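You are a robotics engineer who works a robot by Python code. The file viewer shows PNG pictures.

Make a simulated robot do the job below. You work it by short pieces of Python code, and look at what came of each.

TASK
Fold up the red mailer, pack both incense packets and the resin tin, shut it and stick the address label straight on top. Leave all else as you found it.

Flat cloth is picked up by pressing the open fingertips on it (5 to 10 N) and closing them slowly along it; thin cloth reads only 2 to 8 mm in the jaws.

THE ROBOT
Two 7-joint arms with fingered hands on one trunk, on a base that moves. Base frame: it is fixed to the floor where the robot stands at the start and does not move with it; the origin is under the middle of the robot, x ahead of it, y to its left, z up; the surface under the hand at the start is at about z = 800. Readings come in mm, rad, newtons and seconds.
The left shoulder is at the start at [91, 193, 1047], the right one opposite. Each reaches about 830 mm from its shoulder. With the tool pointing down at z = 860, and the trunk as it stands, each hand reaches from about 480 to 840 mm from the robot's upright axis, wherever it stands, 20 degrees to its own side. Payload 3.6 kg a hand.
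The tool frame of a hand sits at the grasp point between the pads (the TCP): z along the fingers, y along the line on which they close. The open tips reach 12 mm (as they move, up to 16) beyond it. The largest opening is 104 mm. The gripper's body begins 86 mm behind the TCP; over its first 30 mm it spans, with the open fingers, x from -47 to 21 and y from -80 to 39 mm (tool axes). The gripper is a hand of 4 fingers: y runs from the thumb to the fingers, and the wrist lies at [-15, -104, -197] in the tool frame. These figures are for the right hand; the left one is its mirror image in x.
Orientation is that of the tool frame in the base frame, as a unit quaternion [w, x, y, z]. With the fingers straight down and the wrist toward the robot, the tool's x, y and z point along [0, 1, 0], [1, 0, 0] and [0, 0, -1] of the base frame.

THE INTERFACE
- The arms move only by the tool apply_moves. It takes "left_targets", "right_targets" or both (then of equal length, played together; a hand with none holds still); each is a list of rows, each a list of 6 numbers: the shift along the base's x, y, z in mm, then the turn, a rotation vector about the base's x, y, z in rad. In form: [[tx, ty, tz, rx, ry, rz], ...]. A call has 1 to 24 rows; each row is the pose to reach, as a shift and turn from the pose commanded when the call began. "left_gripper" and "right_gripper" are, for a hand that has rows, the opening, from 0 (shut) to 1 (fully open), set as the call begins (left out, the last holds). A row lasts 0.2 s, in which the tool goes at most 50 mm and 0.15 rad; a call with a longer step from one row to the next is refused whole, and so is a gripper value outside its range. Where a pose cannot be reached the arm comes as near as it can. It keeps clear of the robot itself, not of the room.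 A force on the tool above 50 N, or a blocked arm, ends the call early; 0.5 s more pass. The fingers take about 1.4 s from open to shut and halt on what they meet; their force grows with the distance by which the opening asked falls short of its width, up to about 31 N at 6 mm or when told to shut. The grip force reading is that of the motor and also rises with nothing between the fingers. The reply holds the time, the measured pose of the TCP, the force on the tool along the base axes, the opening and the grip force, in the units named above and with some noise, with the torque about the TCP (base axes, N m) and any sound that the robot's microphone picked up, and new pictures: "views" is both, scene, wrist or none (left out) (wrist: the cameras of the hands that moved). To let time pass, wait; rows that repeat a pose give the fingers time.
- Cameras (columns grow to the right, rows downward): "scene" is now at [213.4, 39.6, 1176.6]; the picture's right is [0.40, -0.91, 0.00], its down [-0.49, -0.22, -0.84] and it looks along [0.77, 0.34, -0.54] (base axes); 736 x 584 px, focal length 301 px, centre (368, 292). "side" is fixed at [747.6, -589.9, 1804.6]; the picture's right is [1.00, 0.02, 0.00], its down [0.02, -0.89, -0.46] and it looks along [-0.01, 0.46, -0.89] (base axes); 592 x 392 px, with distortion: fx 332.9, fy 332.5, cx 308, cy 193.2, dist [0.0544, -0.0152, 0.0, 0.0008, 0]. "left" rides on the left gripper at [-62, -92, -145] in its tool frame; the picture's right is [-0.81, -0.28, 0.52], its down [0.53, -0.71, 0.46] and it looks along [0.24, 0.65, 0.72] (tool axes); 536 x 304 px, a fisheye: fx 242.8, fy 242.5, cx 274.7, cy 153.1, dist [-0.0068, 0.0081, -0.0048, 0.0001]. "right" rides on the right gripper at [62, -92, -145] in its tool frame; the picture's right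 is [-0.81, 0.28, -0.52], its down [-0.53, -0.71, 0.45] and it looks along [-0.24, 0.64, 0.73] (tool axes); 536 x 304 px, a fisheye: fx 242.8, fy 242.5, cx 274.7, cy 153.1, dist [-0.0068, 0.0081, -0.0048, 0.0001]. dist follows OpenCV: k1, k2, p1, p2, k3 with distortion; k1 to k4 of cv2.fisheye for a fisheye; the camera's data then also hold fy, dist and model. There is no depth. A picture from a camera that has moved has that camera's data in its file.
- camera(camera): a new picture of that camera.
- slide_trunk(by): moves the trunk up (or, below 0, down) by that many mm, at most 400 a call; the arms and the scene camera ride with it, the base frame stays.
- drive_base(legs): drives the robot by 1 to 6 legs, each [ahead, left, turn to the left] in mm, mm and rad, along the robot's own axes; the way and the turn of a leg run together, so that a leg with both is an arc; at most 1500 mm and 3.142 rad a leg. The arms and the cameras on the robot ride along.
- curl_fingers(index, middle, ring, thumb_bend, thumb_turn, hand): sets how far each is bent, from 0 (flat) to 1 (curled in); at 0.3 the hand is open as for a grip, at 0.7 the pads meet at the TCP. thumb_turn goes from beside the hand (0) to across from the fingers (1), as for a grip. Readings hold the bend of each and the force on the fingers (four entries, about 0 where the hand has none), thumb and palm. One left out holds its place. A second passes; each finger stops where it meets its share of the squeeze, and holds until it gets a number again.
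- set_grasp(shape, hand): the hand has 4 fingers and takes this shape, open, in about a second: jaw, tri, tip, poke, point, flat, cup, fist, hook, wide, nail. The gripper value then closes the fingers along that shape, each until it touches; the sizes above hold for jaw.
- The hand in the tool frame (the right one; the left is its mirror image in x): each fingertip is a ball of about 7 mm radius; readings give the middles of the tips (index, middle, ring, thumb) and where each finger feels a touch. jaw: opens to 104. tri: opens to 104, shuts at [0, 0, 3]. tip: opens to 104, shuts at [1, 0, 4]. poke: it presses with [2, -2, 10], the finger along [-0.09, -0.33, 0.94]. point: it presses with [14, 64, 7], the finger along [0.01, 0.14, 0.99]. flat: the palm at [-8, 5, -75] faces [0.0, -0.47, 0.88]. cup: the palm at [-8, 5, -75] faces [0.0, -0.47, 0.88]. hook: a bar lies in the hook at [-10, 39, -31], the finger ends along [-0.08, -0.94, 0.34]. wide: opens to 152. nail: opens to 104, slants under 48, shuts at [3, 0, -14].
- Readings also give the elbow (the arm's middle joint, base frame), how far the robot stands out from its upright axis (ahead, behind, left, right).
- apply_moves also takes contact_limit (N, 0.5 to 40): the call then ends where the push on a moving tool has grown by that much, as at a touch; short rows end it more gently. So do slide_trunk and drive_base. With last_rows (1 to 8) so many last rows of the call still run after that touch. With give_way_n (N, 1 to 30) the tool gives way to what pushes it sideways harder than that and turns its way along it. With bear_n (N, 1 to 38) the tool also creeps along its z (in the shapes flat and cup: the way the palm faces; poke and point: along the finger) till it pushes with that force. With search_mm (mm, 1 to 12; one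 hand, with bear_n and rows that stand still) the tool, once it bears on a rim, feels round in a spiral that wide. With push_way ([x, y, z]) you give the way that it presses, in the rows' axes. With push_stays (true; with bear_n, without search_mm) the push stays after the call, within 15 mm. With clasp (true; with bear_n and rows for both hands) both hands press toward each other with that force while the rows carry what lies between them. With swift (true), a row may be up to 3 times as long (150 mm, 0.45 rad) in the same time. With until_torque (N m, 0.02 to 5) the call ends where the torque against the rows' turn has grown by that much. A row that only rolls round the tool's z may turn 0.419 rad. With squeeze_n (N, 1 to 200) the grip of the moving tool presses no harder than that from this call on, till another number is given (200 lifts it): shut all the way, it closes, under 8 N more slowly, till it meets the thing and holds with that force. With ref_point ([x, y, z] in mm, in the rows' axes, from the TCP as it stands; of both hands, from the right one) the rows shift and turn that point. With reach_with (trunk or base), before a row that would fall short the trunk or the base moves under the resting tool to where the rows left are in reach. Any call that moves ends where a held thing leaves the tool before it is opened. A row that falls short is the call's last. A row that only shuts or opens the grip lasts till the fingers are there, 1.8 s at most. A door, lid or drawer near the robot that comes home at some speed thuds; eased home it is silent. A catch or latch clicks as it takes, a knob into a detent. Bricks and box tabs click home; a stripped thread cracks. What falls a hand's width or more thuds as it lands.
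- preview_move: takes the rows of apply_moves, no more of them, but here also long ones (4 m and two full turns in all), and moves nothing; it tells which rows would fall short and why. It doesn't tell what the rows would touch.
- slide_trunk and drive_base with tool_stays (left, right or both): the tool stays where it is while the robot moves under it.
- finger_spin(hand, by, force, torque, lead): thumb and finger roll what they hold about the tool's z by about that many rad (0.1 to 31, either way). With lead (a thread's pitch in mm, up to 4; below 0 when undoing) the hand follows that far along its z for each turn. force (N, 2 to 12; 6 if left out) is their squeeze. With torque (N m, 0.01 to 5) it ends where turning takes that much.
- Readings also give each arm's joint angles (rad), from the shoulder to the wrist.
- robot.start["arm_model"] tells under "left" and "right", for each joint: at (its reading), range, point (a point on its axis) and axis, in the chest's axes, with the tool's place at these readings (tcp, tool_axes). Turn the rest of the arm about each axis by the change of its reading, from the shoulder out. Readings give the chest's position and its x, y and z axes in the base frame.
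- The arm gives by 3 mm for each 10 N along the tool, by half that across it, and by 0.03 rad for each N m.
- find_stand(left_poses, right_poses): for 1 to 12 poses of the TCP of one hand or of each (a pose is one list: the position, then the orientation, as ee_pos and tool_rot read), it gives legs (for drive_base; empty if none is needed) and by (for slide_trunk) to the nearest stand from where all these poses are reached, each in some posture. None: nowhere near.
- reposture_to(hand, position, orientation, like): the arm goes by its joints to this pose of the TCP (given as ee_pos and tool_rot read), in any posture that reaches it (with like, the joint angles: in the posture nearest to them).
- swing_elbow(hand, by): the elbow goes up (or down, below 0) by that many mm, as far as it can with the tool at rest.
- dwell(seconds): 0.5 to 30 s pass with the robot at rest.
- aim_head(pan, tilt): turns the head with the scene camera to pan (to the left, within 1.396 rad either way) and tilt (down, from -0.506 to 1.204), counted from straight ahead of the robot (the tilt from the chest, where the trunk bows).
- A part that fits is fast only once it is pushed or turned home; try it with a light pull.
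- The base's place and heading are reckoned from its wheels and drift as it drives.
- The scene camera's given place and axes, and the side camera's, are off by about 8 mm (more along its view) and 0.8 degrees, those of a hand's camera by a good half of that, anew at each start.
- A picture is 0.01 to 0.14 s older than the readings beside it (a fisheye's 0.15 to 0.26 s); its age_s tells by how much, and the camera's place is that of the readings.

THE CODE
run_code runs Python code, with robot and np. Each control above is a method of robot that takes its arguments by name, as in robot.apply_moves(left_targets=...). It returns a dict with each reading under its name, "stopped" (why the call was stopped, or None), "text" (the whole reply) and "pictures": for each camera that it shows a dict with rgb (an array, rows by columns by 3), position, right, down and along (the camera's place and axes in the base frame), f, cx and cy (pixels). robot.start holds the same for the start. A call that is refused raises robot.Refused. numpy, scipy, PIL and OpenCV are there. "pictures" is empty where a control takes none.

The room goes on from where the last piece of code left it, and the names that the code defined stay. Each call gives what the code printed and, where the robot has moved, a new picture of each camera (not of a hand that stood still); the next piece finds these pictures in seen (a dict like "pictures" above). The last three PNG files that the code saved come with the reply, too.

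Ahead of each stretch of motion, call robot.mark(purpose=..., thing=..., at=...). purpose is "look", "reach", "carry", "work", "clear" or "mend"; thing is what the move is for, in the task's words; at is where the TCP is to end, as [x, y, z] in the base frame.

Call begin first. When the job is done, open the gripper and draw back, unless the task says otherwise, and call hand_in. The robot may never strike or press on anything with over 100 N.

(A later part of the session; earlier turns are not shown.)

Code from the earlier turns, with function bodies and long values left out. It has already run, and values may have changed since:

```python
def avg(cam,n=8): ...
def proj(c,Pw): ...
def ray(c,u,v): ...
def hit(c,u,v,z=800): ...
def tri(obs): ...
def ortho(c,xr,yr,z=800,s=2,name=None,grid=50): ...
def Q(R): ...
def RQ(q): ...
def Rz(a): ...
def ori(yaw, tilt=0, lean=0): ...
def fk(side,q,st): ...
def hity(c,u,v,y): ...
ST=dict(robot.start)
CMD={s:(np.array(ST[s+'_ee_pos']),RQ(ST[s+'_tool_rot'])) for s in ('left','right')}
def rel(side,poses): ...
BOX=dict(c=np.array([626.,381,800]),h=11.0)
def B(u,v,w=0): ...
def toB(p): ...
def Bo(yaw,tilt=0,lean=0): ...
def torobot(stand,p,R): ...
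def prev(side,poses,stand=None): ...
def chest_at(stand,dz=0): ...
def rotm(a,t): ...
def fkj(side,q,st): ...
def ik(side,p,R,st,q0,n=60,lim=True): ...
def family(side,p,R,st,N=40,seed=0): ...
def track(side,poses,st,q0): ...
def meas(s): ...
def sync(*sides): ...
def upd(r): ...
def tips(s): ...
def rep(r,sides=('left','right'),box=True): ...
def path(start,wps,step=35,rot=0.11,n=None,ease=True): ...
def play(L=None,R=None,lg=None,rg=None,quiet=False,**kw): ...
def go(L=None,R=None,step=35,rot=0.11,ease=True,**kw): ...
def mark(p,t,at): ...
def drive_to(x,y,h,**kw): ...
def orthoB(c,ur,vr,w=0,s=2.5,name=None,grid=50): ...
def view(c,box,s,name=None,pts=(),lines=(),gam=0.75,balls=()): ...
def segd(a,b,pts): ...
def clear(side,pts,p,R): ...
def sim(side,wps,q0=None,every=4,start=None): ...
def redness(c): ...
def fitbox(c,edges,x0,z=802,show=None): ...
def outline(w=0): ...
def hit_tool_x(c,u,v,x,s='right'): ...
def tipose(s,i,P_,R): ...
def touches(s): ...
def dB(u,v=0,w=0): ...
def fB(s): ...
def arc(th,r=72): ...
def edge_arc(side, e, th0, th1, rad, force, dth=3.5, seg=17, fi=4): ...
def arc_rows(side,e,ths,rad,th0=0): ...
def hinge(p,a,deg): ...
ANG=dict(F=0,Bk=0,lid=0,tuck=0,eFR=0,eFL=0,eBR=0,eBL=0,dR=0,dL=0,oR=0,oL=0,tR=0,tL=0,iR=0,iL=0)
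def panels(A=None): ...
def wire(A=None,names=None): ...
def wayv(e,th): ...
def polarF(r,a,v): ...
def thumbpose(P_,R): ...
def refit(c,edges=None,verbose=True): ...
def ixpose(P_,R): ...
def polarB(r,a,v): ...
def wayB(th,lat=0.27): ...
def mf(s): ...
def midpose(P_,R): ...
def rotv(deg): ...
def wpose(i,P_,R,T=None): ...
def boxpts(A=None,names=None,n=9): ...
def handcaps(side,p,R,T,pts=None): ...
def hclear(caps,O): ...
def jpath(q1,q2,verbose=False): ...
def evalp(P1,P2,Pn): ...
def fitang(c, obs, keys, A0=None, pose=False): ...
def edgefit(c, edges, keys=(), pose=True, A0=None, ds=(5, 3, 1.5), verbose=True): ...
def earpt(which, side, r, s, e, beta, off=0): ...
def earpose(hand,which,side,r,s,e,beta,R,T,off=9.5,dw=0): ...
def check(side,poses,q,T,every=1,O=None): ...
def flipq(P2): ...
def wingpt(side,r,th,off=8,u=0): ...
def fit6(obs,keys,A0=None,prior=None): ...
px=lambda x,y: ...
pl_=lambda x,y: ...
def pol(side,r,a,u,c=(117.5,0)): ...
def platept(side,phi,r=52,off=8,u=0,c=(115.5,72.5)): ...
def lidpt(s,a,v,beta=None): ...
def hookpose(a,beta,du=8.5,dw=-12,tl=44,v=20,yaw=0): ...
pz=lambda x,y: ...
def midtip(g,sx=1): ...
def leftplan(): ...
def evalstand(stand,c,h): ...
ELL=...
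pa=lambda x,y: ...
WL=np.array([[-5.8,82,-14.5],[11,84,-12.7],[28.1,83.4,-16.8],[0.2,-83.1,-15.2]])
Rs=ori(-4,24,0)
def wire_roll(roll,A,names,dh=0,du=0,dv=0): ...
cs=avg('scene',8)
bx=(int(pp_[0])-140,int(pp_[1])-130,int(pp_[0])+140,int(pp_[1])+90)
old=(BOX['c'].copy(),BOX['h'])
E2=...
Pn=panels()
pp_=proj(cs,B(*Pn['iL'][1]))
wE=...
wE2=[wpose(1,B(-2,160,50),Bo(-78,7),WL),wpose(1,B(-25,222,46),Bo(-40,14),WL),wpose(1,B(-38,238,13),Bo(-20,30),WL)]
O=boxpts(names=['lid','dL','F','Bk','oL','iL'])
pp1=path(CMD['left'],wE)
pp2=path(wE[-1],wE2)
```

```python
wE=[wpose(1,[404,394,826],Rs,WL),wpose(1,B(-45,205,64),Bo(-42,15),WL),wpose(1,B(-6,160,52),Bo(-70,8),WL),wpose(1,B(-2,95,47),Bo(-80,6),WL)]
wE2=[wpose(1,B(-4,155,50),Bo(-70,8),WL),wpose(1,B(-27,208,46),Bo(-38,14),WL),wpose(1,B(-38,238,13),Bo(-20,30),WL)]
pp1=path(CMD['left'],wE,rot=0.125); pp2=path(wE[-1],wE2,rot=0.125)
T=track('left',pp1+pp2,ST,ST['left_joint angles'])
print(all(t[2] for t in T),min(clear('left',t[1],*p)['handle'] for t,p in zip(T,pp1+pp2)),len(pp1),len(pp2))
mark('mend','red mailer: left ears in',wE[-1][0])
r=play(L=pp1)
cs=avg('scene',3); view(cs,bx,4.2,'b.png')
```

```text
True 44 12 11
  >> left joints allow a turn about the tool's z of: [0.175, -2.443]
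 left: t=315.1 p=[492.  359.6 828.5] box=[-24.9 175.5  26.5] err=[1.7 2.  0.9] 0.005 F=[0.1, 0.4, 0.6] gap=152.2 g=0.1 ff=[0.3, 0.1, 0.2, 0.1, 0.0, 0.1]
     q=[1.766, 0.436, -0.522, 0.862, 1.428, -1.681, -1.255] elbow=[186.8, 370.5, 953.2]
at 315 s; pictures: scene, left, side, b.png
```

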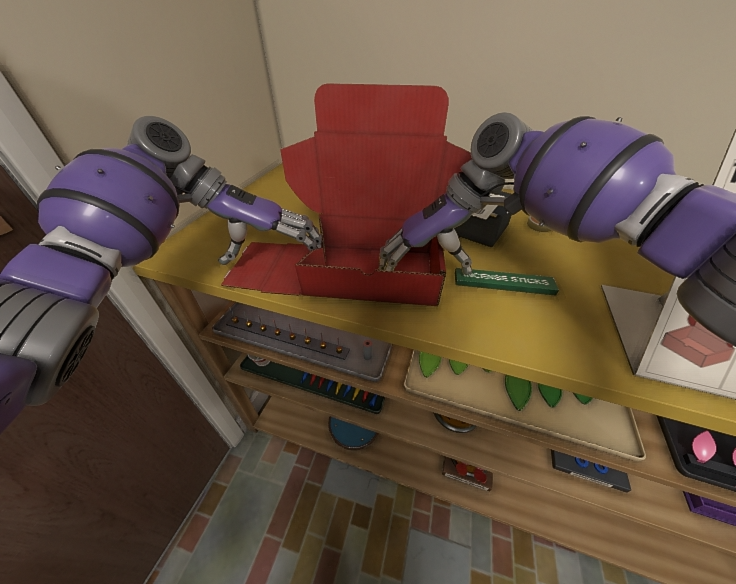

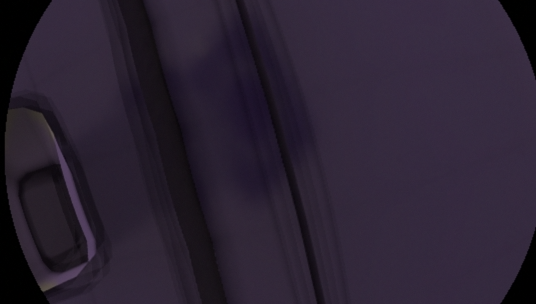

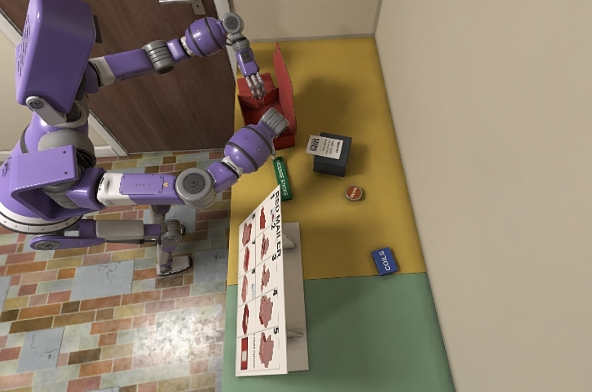

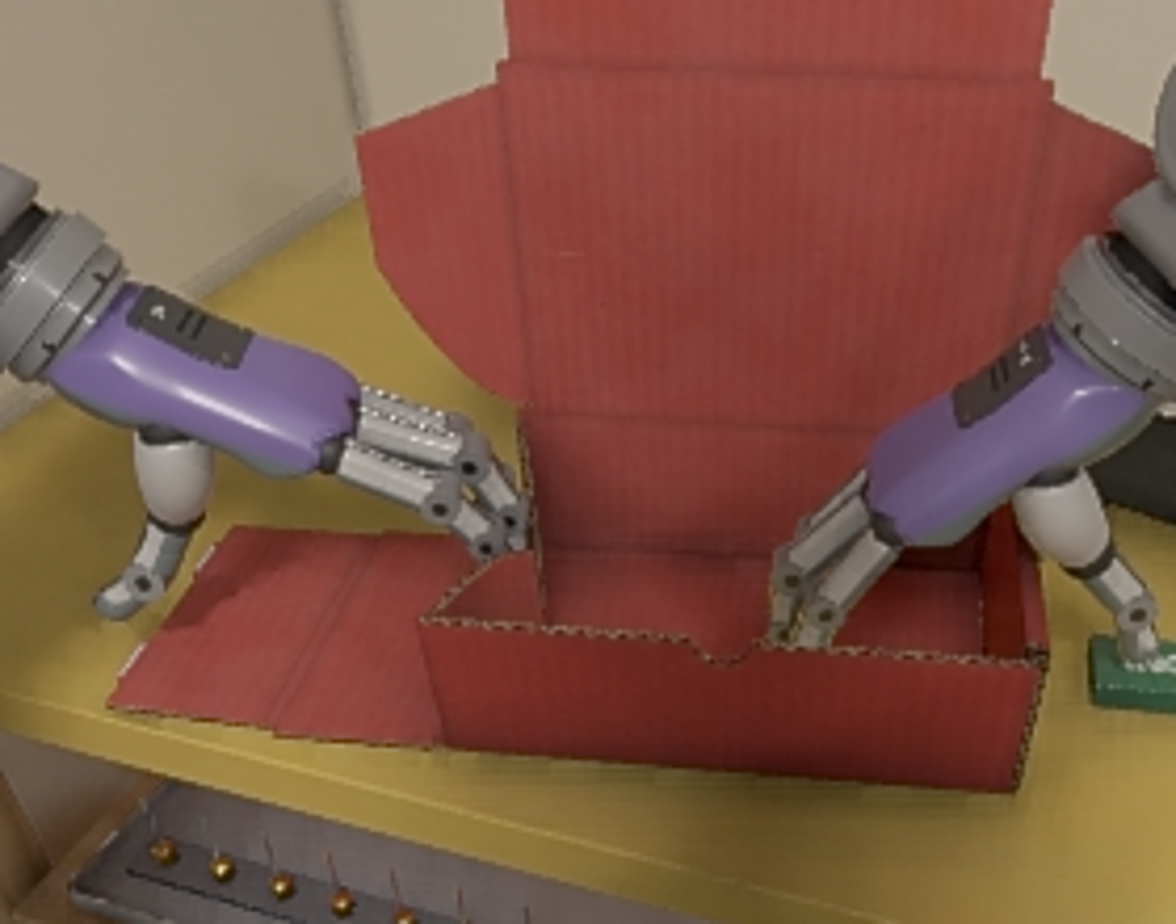

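```python
sync('right'); p0,R0_=CMD['right']; n=len(pp2)
rr=[(p0+[0,0,6.5*np.clip((i-(n-4))/3,0,1)],R0_) for i in range(n)]
mark('mend','red mailer: left wing corner',wE2[-1][0])
r=play(L=pp2,R=rr)
cs=avg('scene',4); view(cs,bx,4.2,'b.png',lines=wire(dict(eBL=86,eFL=86),['eBL','eFL','iL']),balls=[meas('left')[0]+meas('left')[1]@np.array(t) for t in ST['left_fingertips']])
```

```text
>> left joints allow a turn about the tool's z of: [3.142, -4.887]
  >> right joints allow a turn about the tool's z of: [3.316, -0.349]
 left: t=317.7 p=[396.  410.1 761.8] box=[-102.4  251.3  -40.2] err=[ 1.4  1.4 -0.2] 0.002 F=[0.8, 0.3, -0.1] gap=152.2 g=0.1 ff=[0.1, 0.0, 0.0, 0.0, 0.1, 0.1]
     q=[0.658, 0.719, 0.03, 1.902, 1.086, -0.74, -0.34] elbow=[-63.8, 362.6, 817.9]
 right: t=317.7 p=[580.2  98.9 819. ] box=[-14.9 -99.6  17. ] err=[-0.8  0.8 -4.1] 0.019 F=[-0.3, -6.1, 14.0] gap=124.8 g=0.1 ff=[0.0, 13.6, 0.0, 0.1, 0.1, 0.0]
     q=[2.077, 0.433, -1.398, 1.021, 1.84, -1.347, -1.019] elbow=[432.8, -185.4, 1018.2]
     right_touch [None, [-8.4, 73.2, 5.1], None, None]
at 318 s; pictures: scene, left, side, b.png
```

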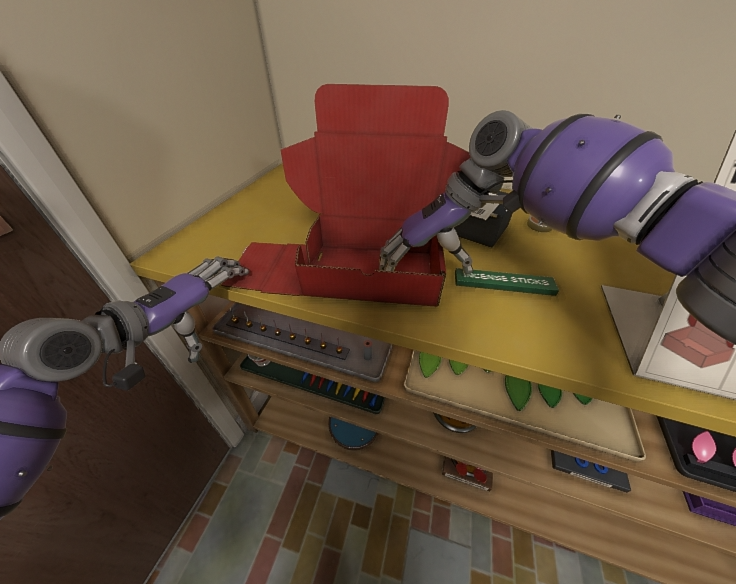

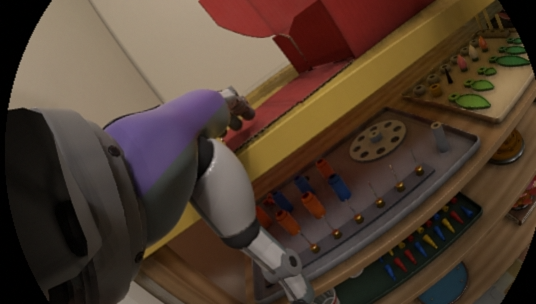

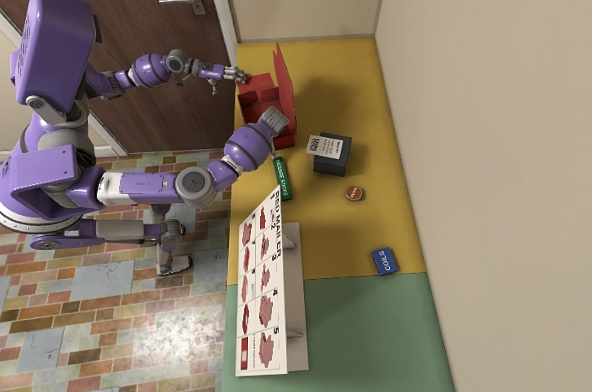

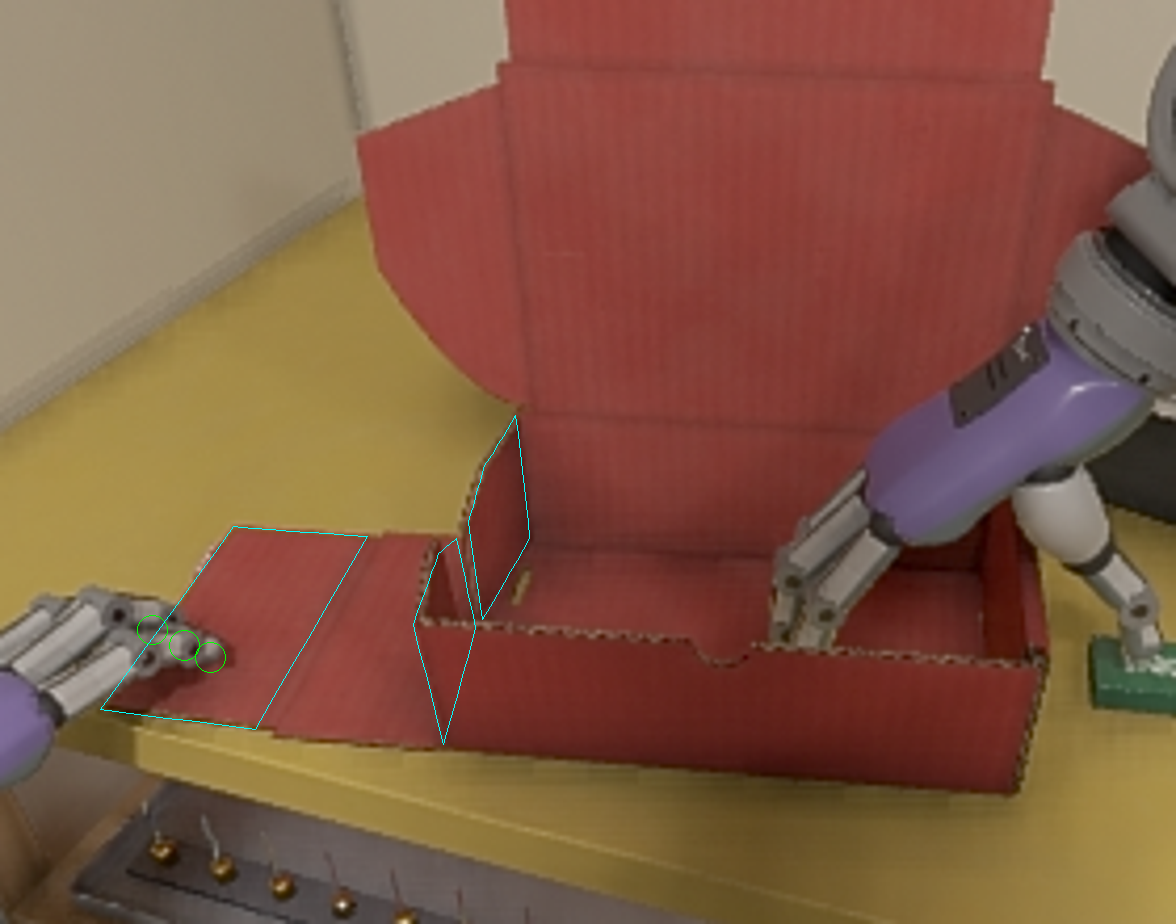

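```python
pl,Rl=CMD['left']; pr,Rr_=CMD['right']; d=dB(-0.99,-0.137,0)*33
LL=[(pl+[0,0,-5],Rl),(pl+[0,0,-8.5],Rl),(pl+[0,0,-9],Rl)]+[(pl+[0,0,-9]+d*s,Rl) for s in (0.12,0.35,0.6,0.85,1)]
RR=[(pr+[0,0,4],Rr_)]+[(pr+[0,0,7.5],Rr_)]*7
mark('mend','red mailer: wing corner over the table edge',LL[-1][0])
r=play(L=LL,R=RR)
cs=avg('scene',6); view(cs,bx,4.2,'b.png',lines=wire(dict(eBL=86,eFL=86),['F','iL']),balls=[meas('left')[0]+meas('left')[1]@np.array(t) for t in ST['left_fingertips']])
```

```text
>> left joints allow a turn about the tool's z of: [3.316, -2.793]
  >> right joints allow a turn about the tool's z of: [3.316, -0.349]
 left: t=319.8 p=[365.9 397.3 755.1] box=[-134.9  247.7  -46.9] err=[1.3 2.3 2.1] 0.008 F=[0.7, -0.1, 3.6] gap=152.2 g=0.1 ff=[1.0, 2.2, 0.0, 0.0, 0.0, 0.1]
     q=[0.508, 0.728, 0.101, 2.0, 1.087, -0.702, -0.333] elbow=[-101.2, 357.0, 815.6]
     left_touch [[-5.1, 82.9, -7.9], [10.2, 81.0, -9.1], None, None]
 right: t=319.8 p=[581.   99.5 821.1] box=[-14.  -99.2  19.1] err=[ 0.   1.4 -9.5] 0.042 F=[-0.4, 2.2, 4.6] gap=125.5 g=0.0 ff=[0.0, 3.8, 0.1, 0.0, 0.0, 0.1]
     q=[2.087, 0.419, -1.407, 1.012, 1.827, -1.361, -1.004] elbow=[430.3, -182.2, 1018.6]
     right_touch [None, [-9.6, 74.3, 5.2], None, None]
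at 320 s; pictures: scene, left, side, b.png
```

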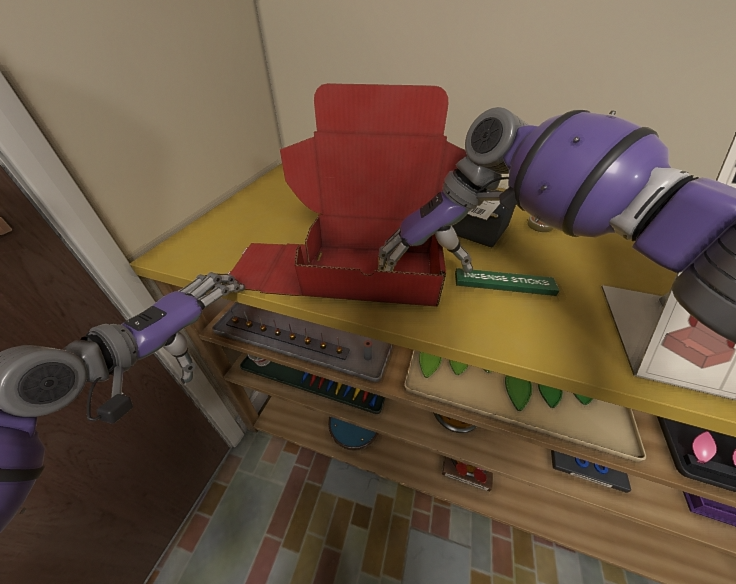

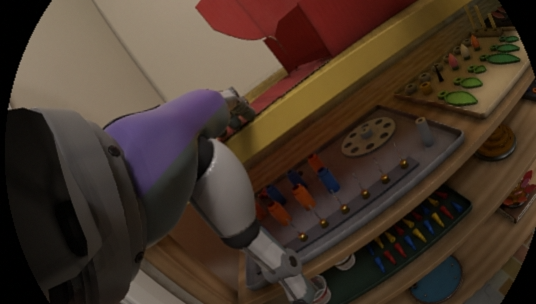

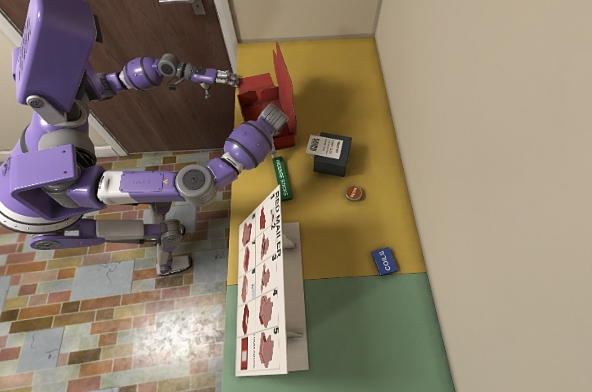

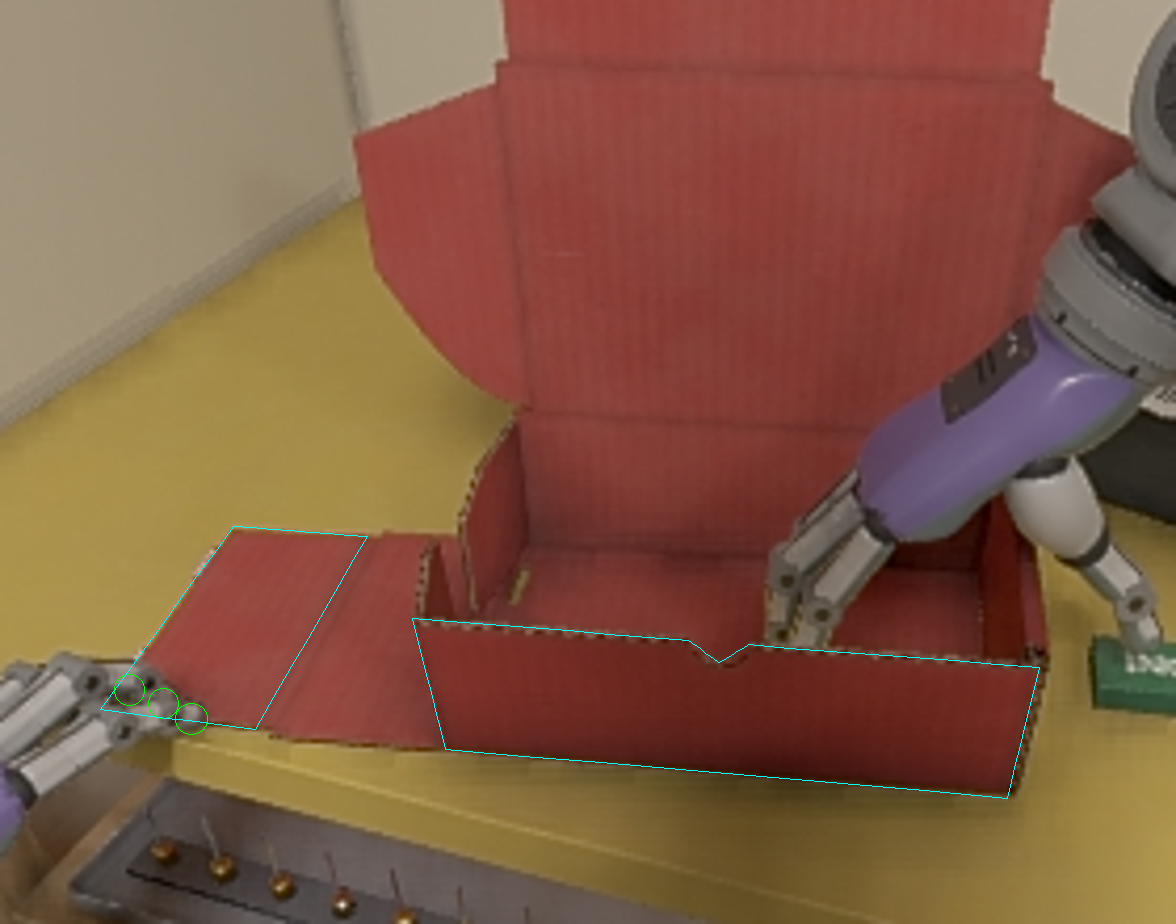

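```python
edgefit(cs,[e for e in E2 if e[:3] not in (('iL',0,1),)],keys=('Bk',))
Rh=Bo(-6,-3)
wH=[(CMD['left'][0]+[0,0,12],CMD['left'][1]),wpose(1,B(5,236,27),Bo(-12,4),WL),wpose(1,B(80,232,19),Rh,WL),wpose(1,B(86,232,9),Rh,WL)]
pp1=path(CMD['left'],wH,rot=0.125)
pp2=[wpose(1,B(86-37*s,232+6*s,w_),Rh,WL) for s,w_ in ((0,4.5),(0.08,4),(0.28,4),(0.5,4),(0.72,4),(0.92,4),(1,4))]
q=check('left',pp1+pp2,ST['left_joint angles'],WL,O=boxpts(names=['dL','eBL','eFL','F']))
for p,R in pp1+pp2:
    t=p+R@WL[3]; print(t.round(0),round(t[0]-(461.5-0.096*t[1])),end=' | ')
```

```text
box [565.73 199.29 802.  ] 16.99 {'Bk': 87.4} [0.78 0.71 0.41 0.7  0.7  0.56 0.7  0.71 0.75 0.6 ]
0 True [-135.  246.  -32.] tips [[-75.0, 218.0, 20.0], [-64.0, 250.0, 22.0], [-210.0, 273.0, -58.0]] el [-93. 363. 818.] {'handle': 160, 'wall': 129} blk 399 stk 372 O 92
1 True [-130.  246.  -18.] tips [[-65.0, 219.0, 27.0], [-54.0, 251.0, 30.0], [-208.0, 272.0, -37.0]] el [-73. 376. 825.] {'handle': 150, 'wall': 127} blk 393 stk 371 O 90
2 True [-117.  245.   -5.] tips [[-47.0, 219.0, 33.0], [-37.0, 252.0, 35.0], [-197.0, 269.0, -15.0]] el [-39. 392. 836.] {'handle': 136, 'wall': 125} blk 384 stk 369 O 87
3 True [-97. 244.   5.] tips [[-22.0, 220.0, 33.0], [-13.0, 253.0, 35.0], [-179.0, 265.0, 6.0]] el [  7. 404. 851.] {'handle': 118, 'wall': 125} blk 373 stk 368 O 77
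4 True [-73. 242.   9.] tips [[5.0, 220.0, 28.0], [13.0, 253.0, 30.0], [-156.0, 259.0, 19.0]] el [ 53. 405. 865.] {'handle': 114, 'wall': 129} blk 363 stk 368 O 71
5 True [-40. 235.  10.] tips [[41.0, 217.0, 25.0], [47.0, 250.0, 27.0], [-122.0, 248.0, 25.0]] el [ 95. 396. 877.] {'handle': 118, 'wall': 135} blk 348 stk 366 O 70
6 True [-12. 231.  11.] tips [[69.0, 215.0, 22.0], [74.0, 249.0, 24.0], [-94.0, 241.0, 29.0]] el [128. 386. 891.] {'handle': 121, 'wall': 142} blk 340 stk 353 O 65
7 True [  1. 230.   1.] tips [[82.0, 215.0, 11.0], [87.0, 249.0, 13.0], [-81.0, 239.0, 20.0]] el [139. 381. 894.] {'handle': 125, 'wall': 144} blk 337 stk 344 O 63
8 True [  1. 230.  -4.] tips [[82.0, 215.0, 6.0], [87.0, 249.0, 9.0], [-81.0, 239.0, 16.0]] el [138. 380. 892.] {'handle': 126, 'wall': 144} blk 337 stk 343 O 63
9 True [ -2. 230.  -4.] tips [[79.0, 216.0, 6.0], [84.0, 250.0, 8.0], [-84.0, 239.0, 15.0]] el [136. 381. 891.] {'handle': 126, 'wall': 144} blk 338 stk 344 O 62
10 True [-10. 232.  -4.] tips [[72.0, 217.0, 6.0], [77.0, 251.0, 8.0], [-91.0, 240.0, 15.0]] el [129. 383. 887.] {'handle': 125, 'wall': 143} blk 342 stk 346 O 62
11 True [-18. 233.  -4.] tips [[64.0, 218.0, 6.0], [69.0, 252.0, 8.0], [-99.0, 242.0, 15.0]] el [122. 386. 884.] {'handle': 125, 'wall': 142} blk 346 stk 350 O 63
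12 True [-26. 234.  -4.] tips [[56.0, 220.0, 6.0], [61.0, 253.0, 8.0], [-108.0, 243.0, 15.0]] el [115. 388. 882.] {'handle': 124, 'wall': 141} blk 350 stk 353 O 64
13 True [-33. 235.  -4.] tips [[48.0, 221.0, 6.0], [53.0, 255.0, 8.0], [-115.0, 244.0, 15.0]] el [108. 391. 879.] {'handle': 124, 'wall': 140} blk 353 stk 356 O 66
14 True [-36. 236.  -4.] tips [[45.0, 221.0, 6.0], [50.0, 255.0, 8.0], [-118.0, 245.0, 15.0]] el [105. 391. 878.] {'handle': 123, 'wall': 140} blk 354 stk 358 O 67
[285. 399. 744.] -138 | [288. 398. 765.] -136 | [298. 399. 787.] -125 | [318. 400. 808.] -105 | [341. 401. 821.] -82 | [377. 401. 827.] -46 | [405. 402. 831.] -18 | [419. 404. 822.] -4 | [419. 404. 818.] -4 | [416. 404. 817.] -7 | [408. 402. 817.] -15 | [400. 401. 817.] -23 | [392. 400. 817.] -31 | [384. 399. 817.] -39 | [381. 399. 817.] -42 |
at 320 s; pictures: none, as the robot has not moved
```

```python
pr,Rr_=CMD['right']; LL=pp1+pp2
RR=[(pr+[0,0,min(2.5,0.5*(i+1))],Rr_) for i in range(len(LL))]
mark('mend','red mailer: wing corner over the table edge',LL[-1][0])
r=play(L=LL,R=RR)
cs=avg('scene',6); view(cs,bx,4.2,'b.png',lines=wire(dict(eBL=86,eFL=86),['F','iL']),balls=[meas('left')[0]+meas('left')[1]@np.array(t) for t in ST['left_fingertips']])
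```

```text
>> left joints allow a turn about the tool's z of: [1.396, -1.222]
  >> right joints allow a turn about the tool's z of: [3.316, -0.349]
 left: t=323.3 p=[464.4 414.8 797. ] box=[-33.9 235.7  -5. ] err=[ 2.2  0.5 -0.7] 0.006 F=[1.3, -0.5, 2.2] gap=152.2 g=0.0 ff=[1.2, 1.2, 0.0, 0.1, 0.1, 0.0]
     q=[1.4, 0.59, -0.403, 1.562, 0.717, -1.487, 0.164] elbow=[106.8, 389.7, 877.4]
     left_touch [[-5.3, 82.0, -9.4], [10.1, 87.7, -7.1], None, None]
 right: t=323.3 p=[580.5  97.6 822.5] box=[ -15.6 -101.6   20.5] err=[ -0.5  -0.5 -10.6] 0.052 F=[0.1, 0.2, 0.2] gap=125.4 g=0.0 ff=[0.1, 0.0, 0.1, 0.0, 0.0, 0.0]
     q=[2.091, 0.419, -1.408, 1.014, 1.824, -1.37, -0.998] elbow=[431.3, -177.5, 1023.9]
at 323 s; pictures: scene, left, side, b.png
```

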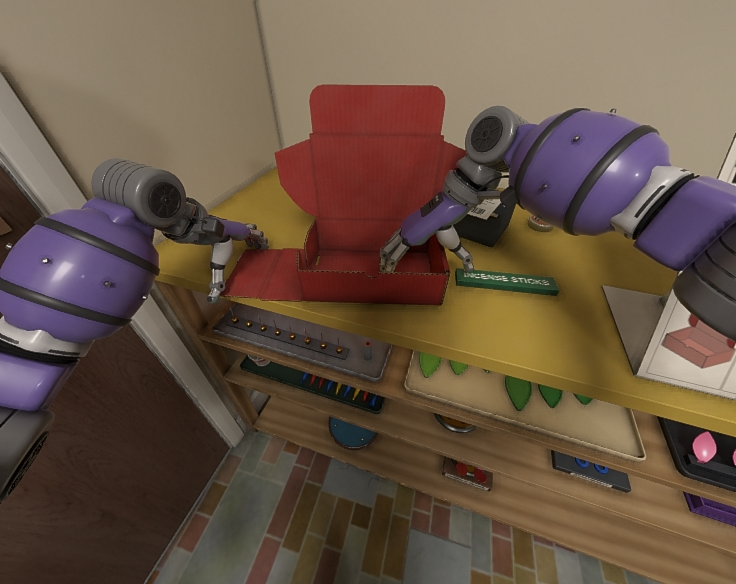

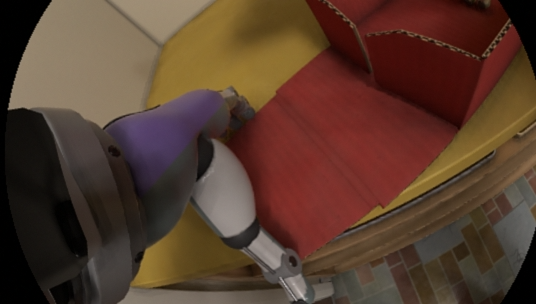

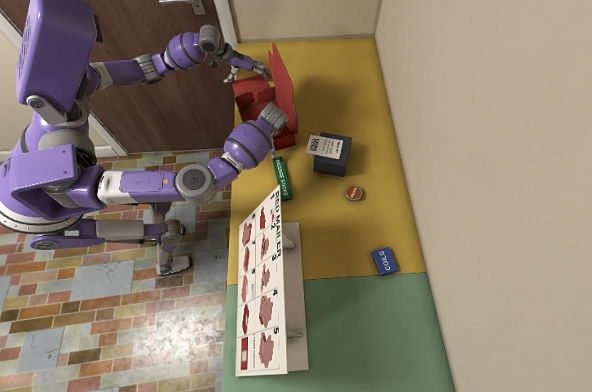

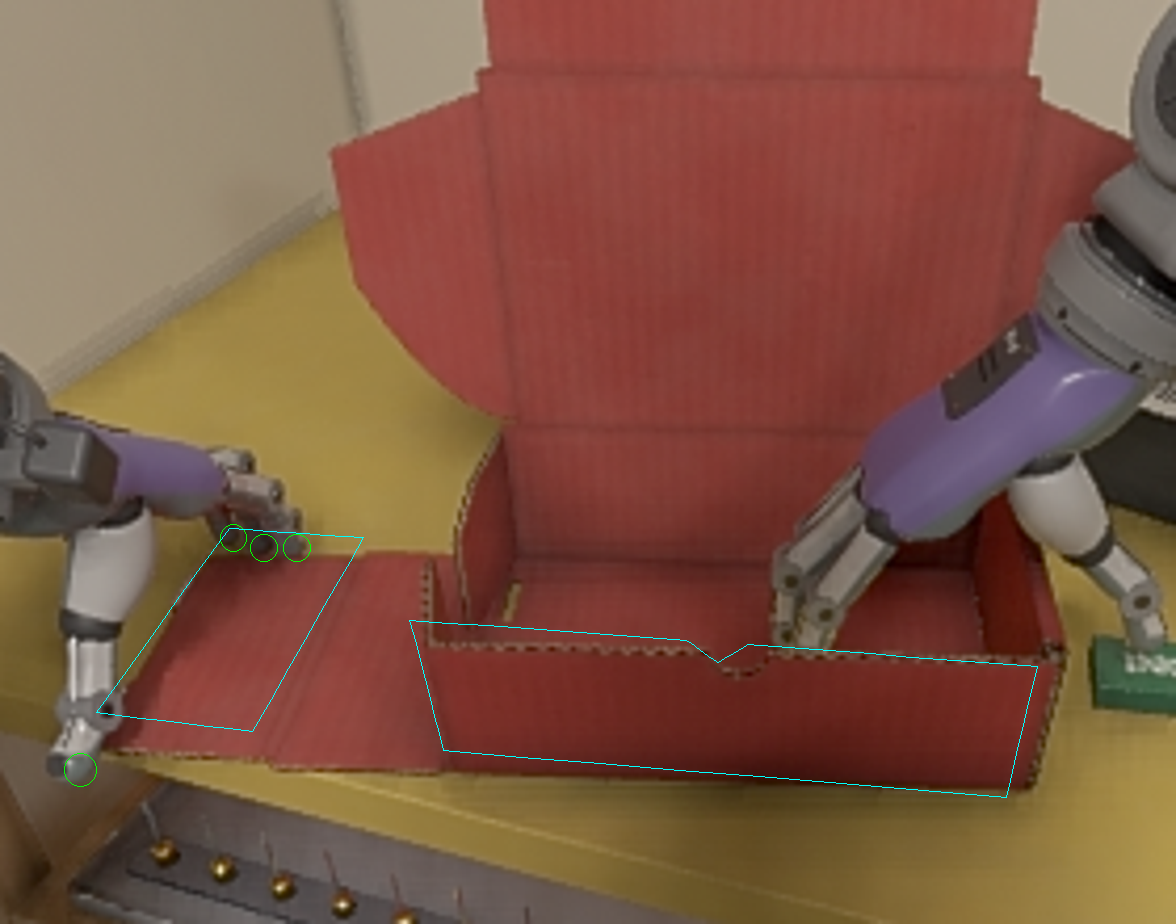

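```python
BOX['h']=22.0; BOX['c']=BOX['c']+dB(-8,0,0); ANG.update(eBL=84,eFL=80)
E3=[('base',0,1,0.05,0.9),('iL',2,3,0.6,0.95),('iL',1,2,0.3,0.9),('iL',0,1,0.1,0.8),('oL',0,1),('oL',2,3,0.05,0.5),('dL',3,4),('dL',2,3),('dL',5,6),('tuck',0,1),('tuck',3,4,0.3,0.9),('tuck',6,7),('oR',0,1)]
edgefit(cs,E3,keys=('Bk',))
view(cs,bx,4.2,'b.png',lines=wire(None,['F','Bk','lid','oL','iL','eBL','eFL','oR'])+[[[461.5-0.096*y,y,800] for y in (50,520)]])
Pn=panels(); c_=B(*Pn['iL'][1]); print('wing corner',c_.round(1),'overhang',461.5-0.096*c_[1]-c_[0],B(*Pn['iL'][0]).round(1), B(-75,117.5,0))
sync('right'); print(toB(CMD['right'][0]+CMD['right'][1]@np.array(ST['right_fingertips'][1])))
```

```text
box [562.   196.43 802.  ] 20.66 {'Bk': 87.7} [0.75 0.69 0.59 0.51 0.54 0.68 0.7  0.68 0.55 0.66 0.73 0.71 0.6 ]
wing corner [402.7 420.6 802.8] overhang 18.450325969414507 [425.1 355.4 801.2] [450.37 279.91 802.  ]
[ -6.87 -30.09   9.97]
at 323 s; pictures: b.png
```

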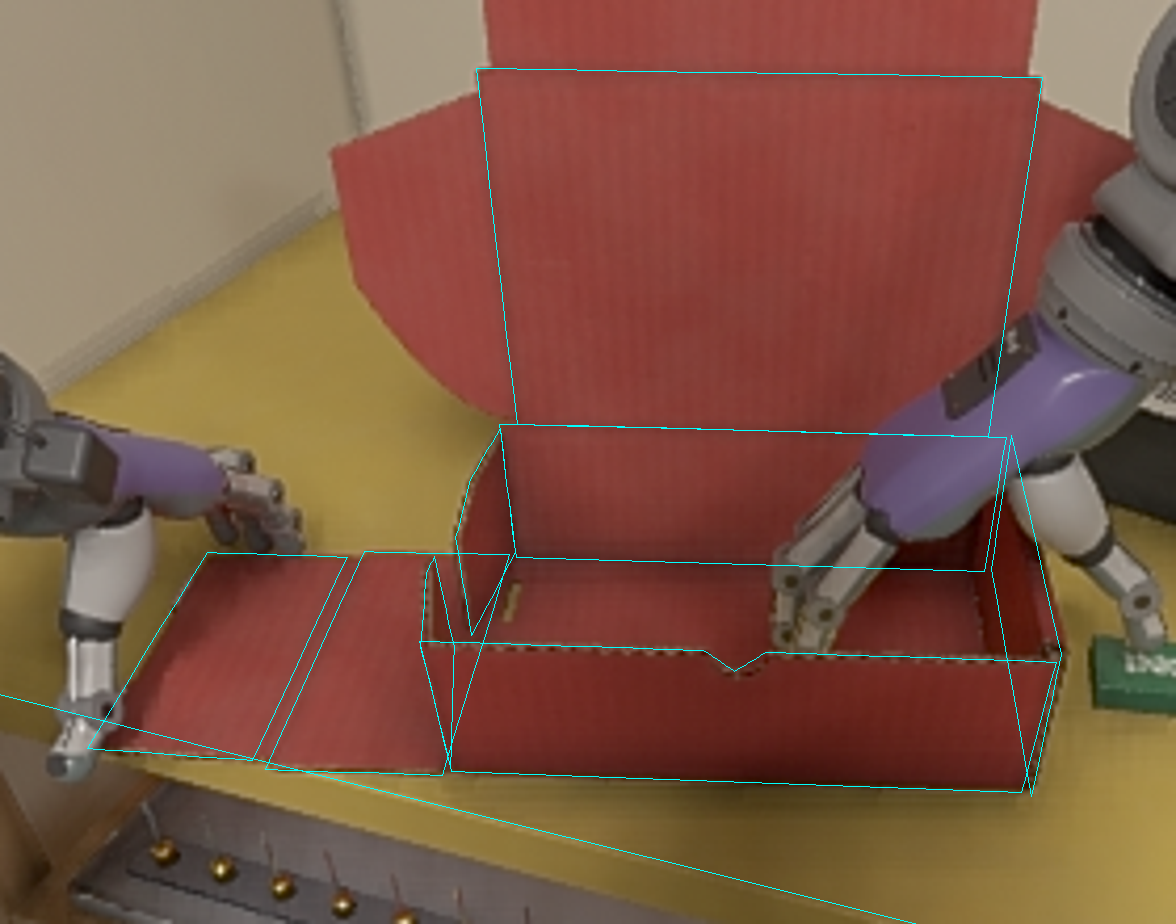

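```python
pl,Rl=CMD['left']; d=dB(-1,0.2,0)*9
L1=[(pl+d*0.5,Rl),(pl+d,Rl),(pl+d+dB(2,0,7),Rl)]
wB=[(pl+d+dB(-4,0,20),Rl),wpose(1,[420,404,828],ori(2,16),WL),wpose(1,[383,399,818],Rs,WL),wpose(1,[382,398,785],Rs,WL),wpose(1,[392,397,768],Rs,WL),wpose(1,[407,397,769],Rs,WL)]
L2=path(L1[-1],wB,step=30,rot=0.12)
for p,R in L2: print([(p+R@t).round(0).tolist() for t in WL[[1,3]]])
pr,Rr_=CMD['right']; LL=L1+L2
RR=[(pr+[0,0,-16.5*np.clip((i-3)/6,0,1)],Rr_) for i in range(len(LL))]
mark('reach','red mailer: under the left wing',LL[-1][0])
r=play(L=LL,R=RR)
cs=avg('scene',6)
E4=[('base',0,1,0.05,0.9),('iL',2,3,0.1,0.95),('iL',1,2,0.3,0.9),('oL',0,1),('oL',2,3,0.05,0.5),('dL',3,4),('dL',2,3),('dL',5,6),('tuck',0,1),('tuck',3,4,0.3,0.9),('tuck',6,7),('oR',0,1)]
BOX['h']+=1.2; BOX['c']=BOX['c']+dB(-2,0,0)
edgefit(cs,E4,keys=('Bk','oL'))
view(cs,bx,4.2,'b.png',lines=wire(None,['F','Bk','lid','oL','iL','eBL','eFL','oR'])+[[[461.5-0.096*y,y,800] for y in (50,520)]],balls=[meas('left')[0]+meas('left')[1]@np.array(t) for t in ST['left_fingertips']])
Pn=panels(); c_=B(*Pn['iL'][1]); print('wing corner',c_.round(1),'overhang',461.5-0.096*c_[1]-c_[0])
```

```text
[[529.0, 438.0, 827.0], [367.0, 396.0, 837.0]]
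[[515.0, 431.0, 830.0], [352.0, 394.0, 830.0]]
[[492.0, 423.0, 832.0], [328.0, 391.0, 820.0]]
[[460.0, 413.0, 831.0], [296.0, 387.0, 806.0]]
[[427.0, 405.0, 829.0], [265.0, 387.0, 788.0]]
[[396.0, 401.0, 825.0], [238.0, 394.0, 769.0]]
[[383.0, 399.0, 812.0], [229.0, 399.0, 746.0]]
[[382.0, 398.0, 787.0], [228.0, 398.0, 721.0]]
[[391.0, 397.0, 768.0], [237.0, 397.0, 703.0]]
[[407.0, 397.0, 769.0], [253.0, 397.0, 703.0]]
  >> left joints allow a turn about the tool's z of: [3.316, -2.793]
  >> right joints allow a turn about the tool's z of: [3.316, -0.349]
 left: t=326.4 p=[336.6 390.2 723.9] box=[-142.6  260.8  -78.1] err=[ 1.8 -0.8  0.7] 0.004 F=[0.8, 0.4, -0.1] gap=152.2 g=0.0 ff=[0.0, 0.2, 0.1, 0.0, 0.0, 0.0]
     q=[0.428, 0.775, 0.101, 2.023, 1.068, -0.737, -0.305] elbow=[-115.6, 359.6, 822.4]
 right: t=326.4 p=[581.   99.3 816.9] box=[-16.5 -97.6  14.9] err=[ 0.5  1.7 10.9] 0.050 F=[1.5, -7.2, 22.2] gap=125.1 g=0.0 ff=[0.0, 21.8, 0.1, 0.1, 0.1, 0.1]
     q=[2.065, 0.438, -1.382, 1.025, 1.836, -1.337, -1.025] elbow=[433.2, -187.1, 1013.4]
     right_touch [None, [-8.2, 70.8, 5.7], None, None]
box [559.98 195.77 802.  ] 22.15 {'Bk': 87.8, 'oL': 0.1} [0.73 0.7  0.68 0.51 0.71 0.7  0.67 0.53 0.67 0.69 0.69 0.59]
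wing corner [394.9 415.7 804.7] overhang 26.70984083224107
at 326 s; pictures: scene, right, left, side, b.png
```

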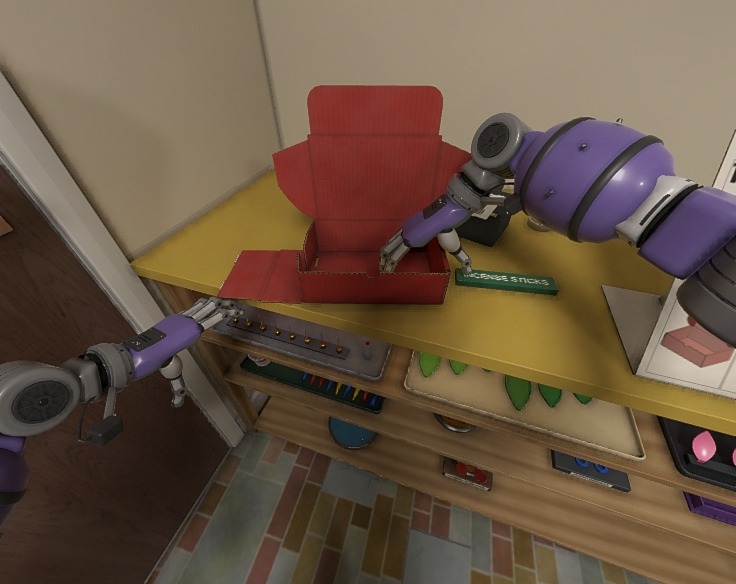

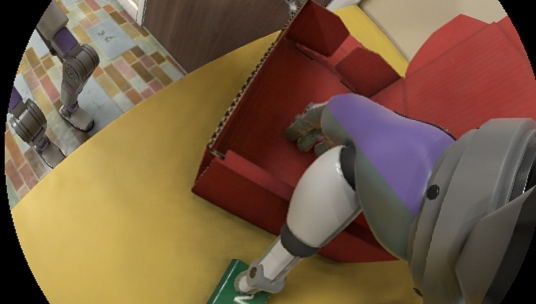

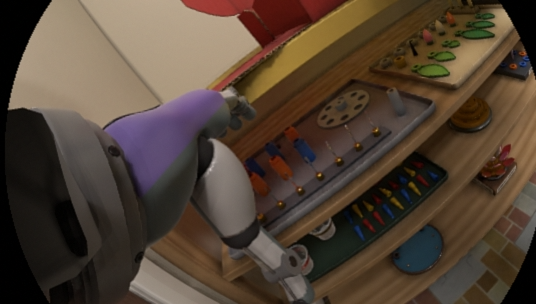

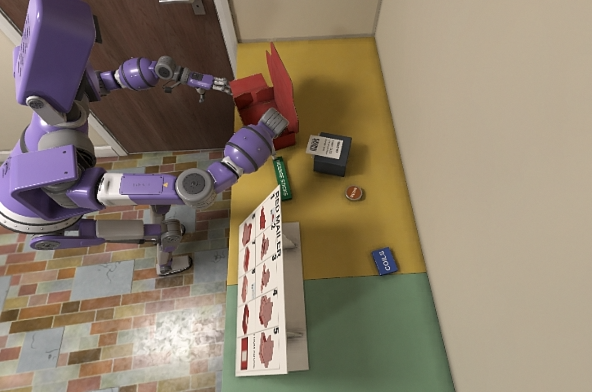

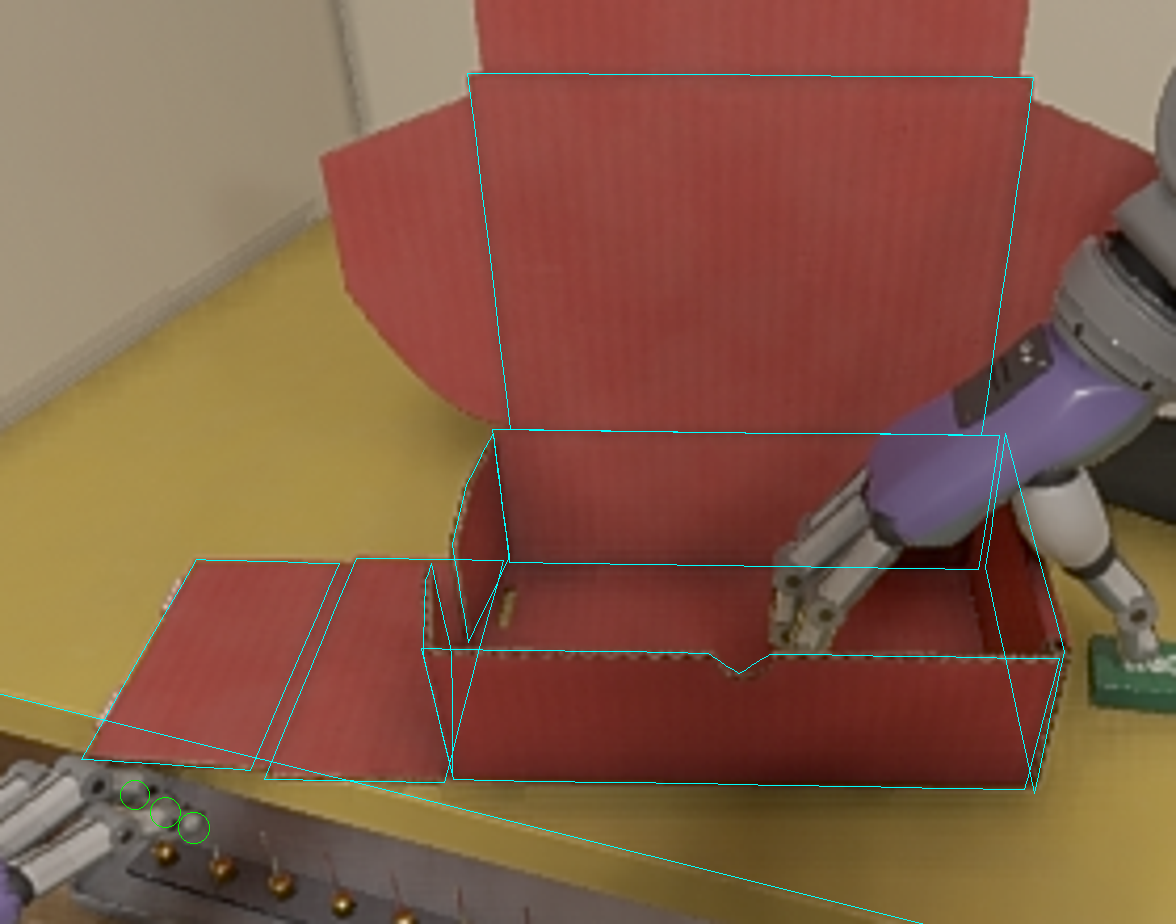

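```python
wU=[wpose(1,[409,396,800],Rs,WL),wpose(1,[417,393,820],Rs,WL),wpose(1,pol(1,120,24,-44),Bo(-32,21),WL),wpose(1,pol(1,120,42,-36),Bo(-44,15),WL),wpose(1,pol(1,122,60,-25),Bo(-62,6),WL)]
pp=path(CMD['left'],wU,step=20,rot=0.1)
T=track('left',pp,ST,ST['left_joint angles'])
print(all(t[2] for t in T),[clear('left',t[1],*p)['handle'] for t,p in zip(T,pp)],len(pp))
print([(p+R@WL[1]).round(0).tolist() for p,R in pp])
mark('work','red mailer: left side wall up',wU[-1][0])
r=play(L=pp); rep(r,['right'])
cs=avg('scene',4)
view(cs,bx,4.2,'b.png',lines=wire(dict(oL=55,tL=8,iL=8),['F','oL','iL']))
```

```text
True [174, 166, 159, 148, 127, 105, 78, 59, 49, 45, 43, 43] 12
[[407.0, 397.0, 782.0], [408.0, 396.0, 795.0], [412.0, 394.0, 810.0], [421.0, 392.0, 826.0], [430.0, 391.0, 844.0], [438.0, 385.0, 861.0], [445.0, 377.0, 876.0], [452.0, 370.0, 887.0], [457.0, 364.0, 895.0], [462.0, 359.0, 901.0], [466.0, 355.0, 905.0], [470.0, 352.0, 908.0]]
  >> left joints allow a turn about the tool's z of: [2.094, -3.665]
 left: t=329.3 p=[400.7 397.3 885.2] box=[-71.6 246.7  83.2] err=[ 1.3  1.4 -1. ] 0.004 F=[0.0, 0.9, -0.7] gap=152.1 g=0.0 ff=[1.0, 0.0, 0.0, 0.1, 0.1, 0.1]
     q=[1.503, 0.826, -0.372, 1.546, 1.527, -1.566, -0.653] elbow=[69.4, 437.0, 925.4]
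     left_touch [[-9.7, 89.1, -18.9], None, None, None]
  >> left joints allow a turn about the tool's z of: [2.094, -3.665]
 right: t=329.3 p=[580.7 104.5 817.1] box=[-15.2 -92.4  15.1] err=[ 0.2  6.9 11.1] 0.056 F=[0.6, 4.2, 20.0] gap=125.2 g=0.1 ff=[0.0, 19.8, 0.0, 0.0, 0.2, 0.1]
     q=[2.065, 0.433, -1.382, 1.025, 1.838, -1.333, -1.019] elbow=[431.4, -182.4, 1013.4]
     right_touch [None, [-8.3, 68.7, 5.6], None, None]
at 329 s; pictures: scene, right, left, side, b.png
```

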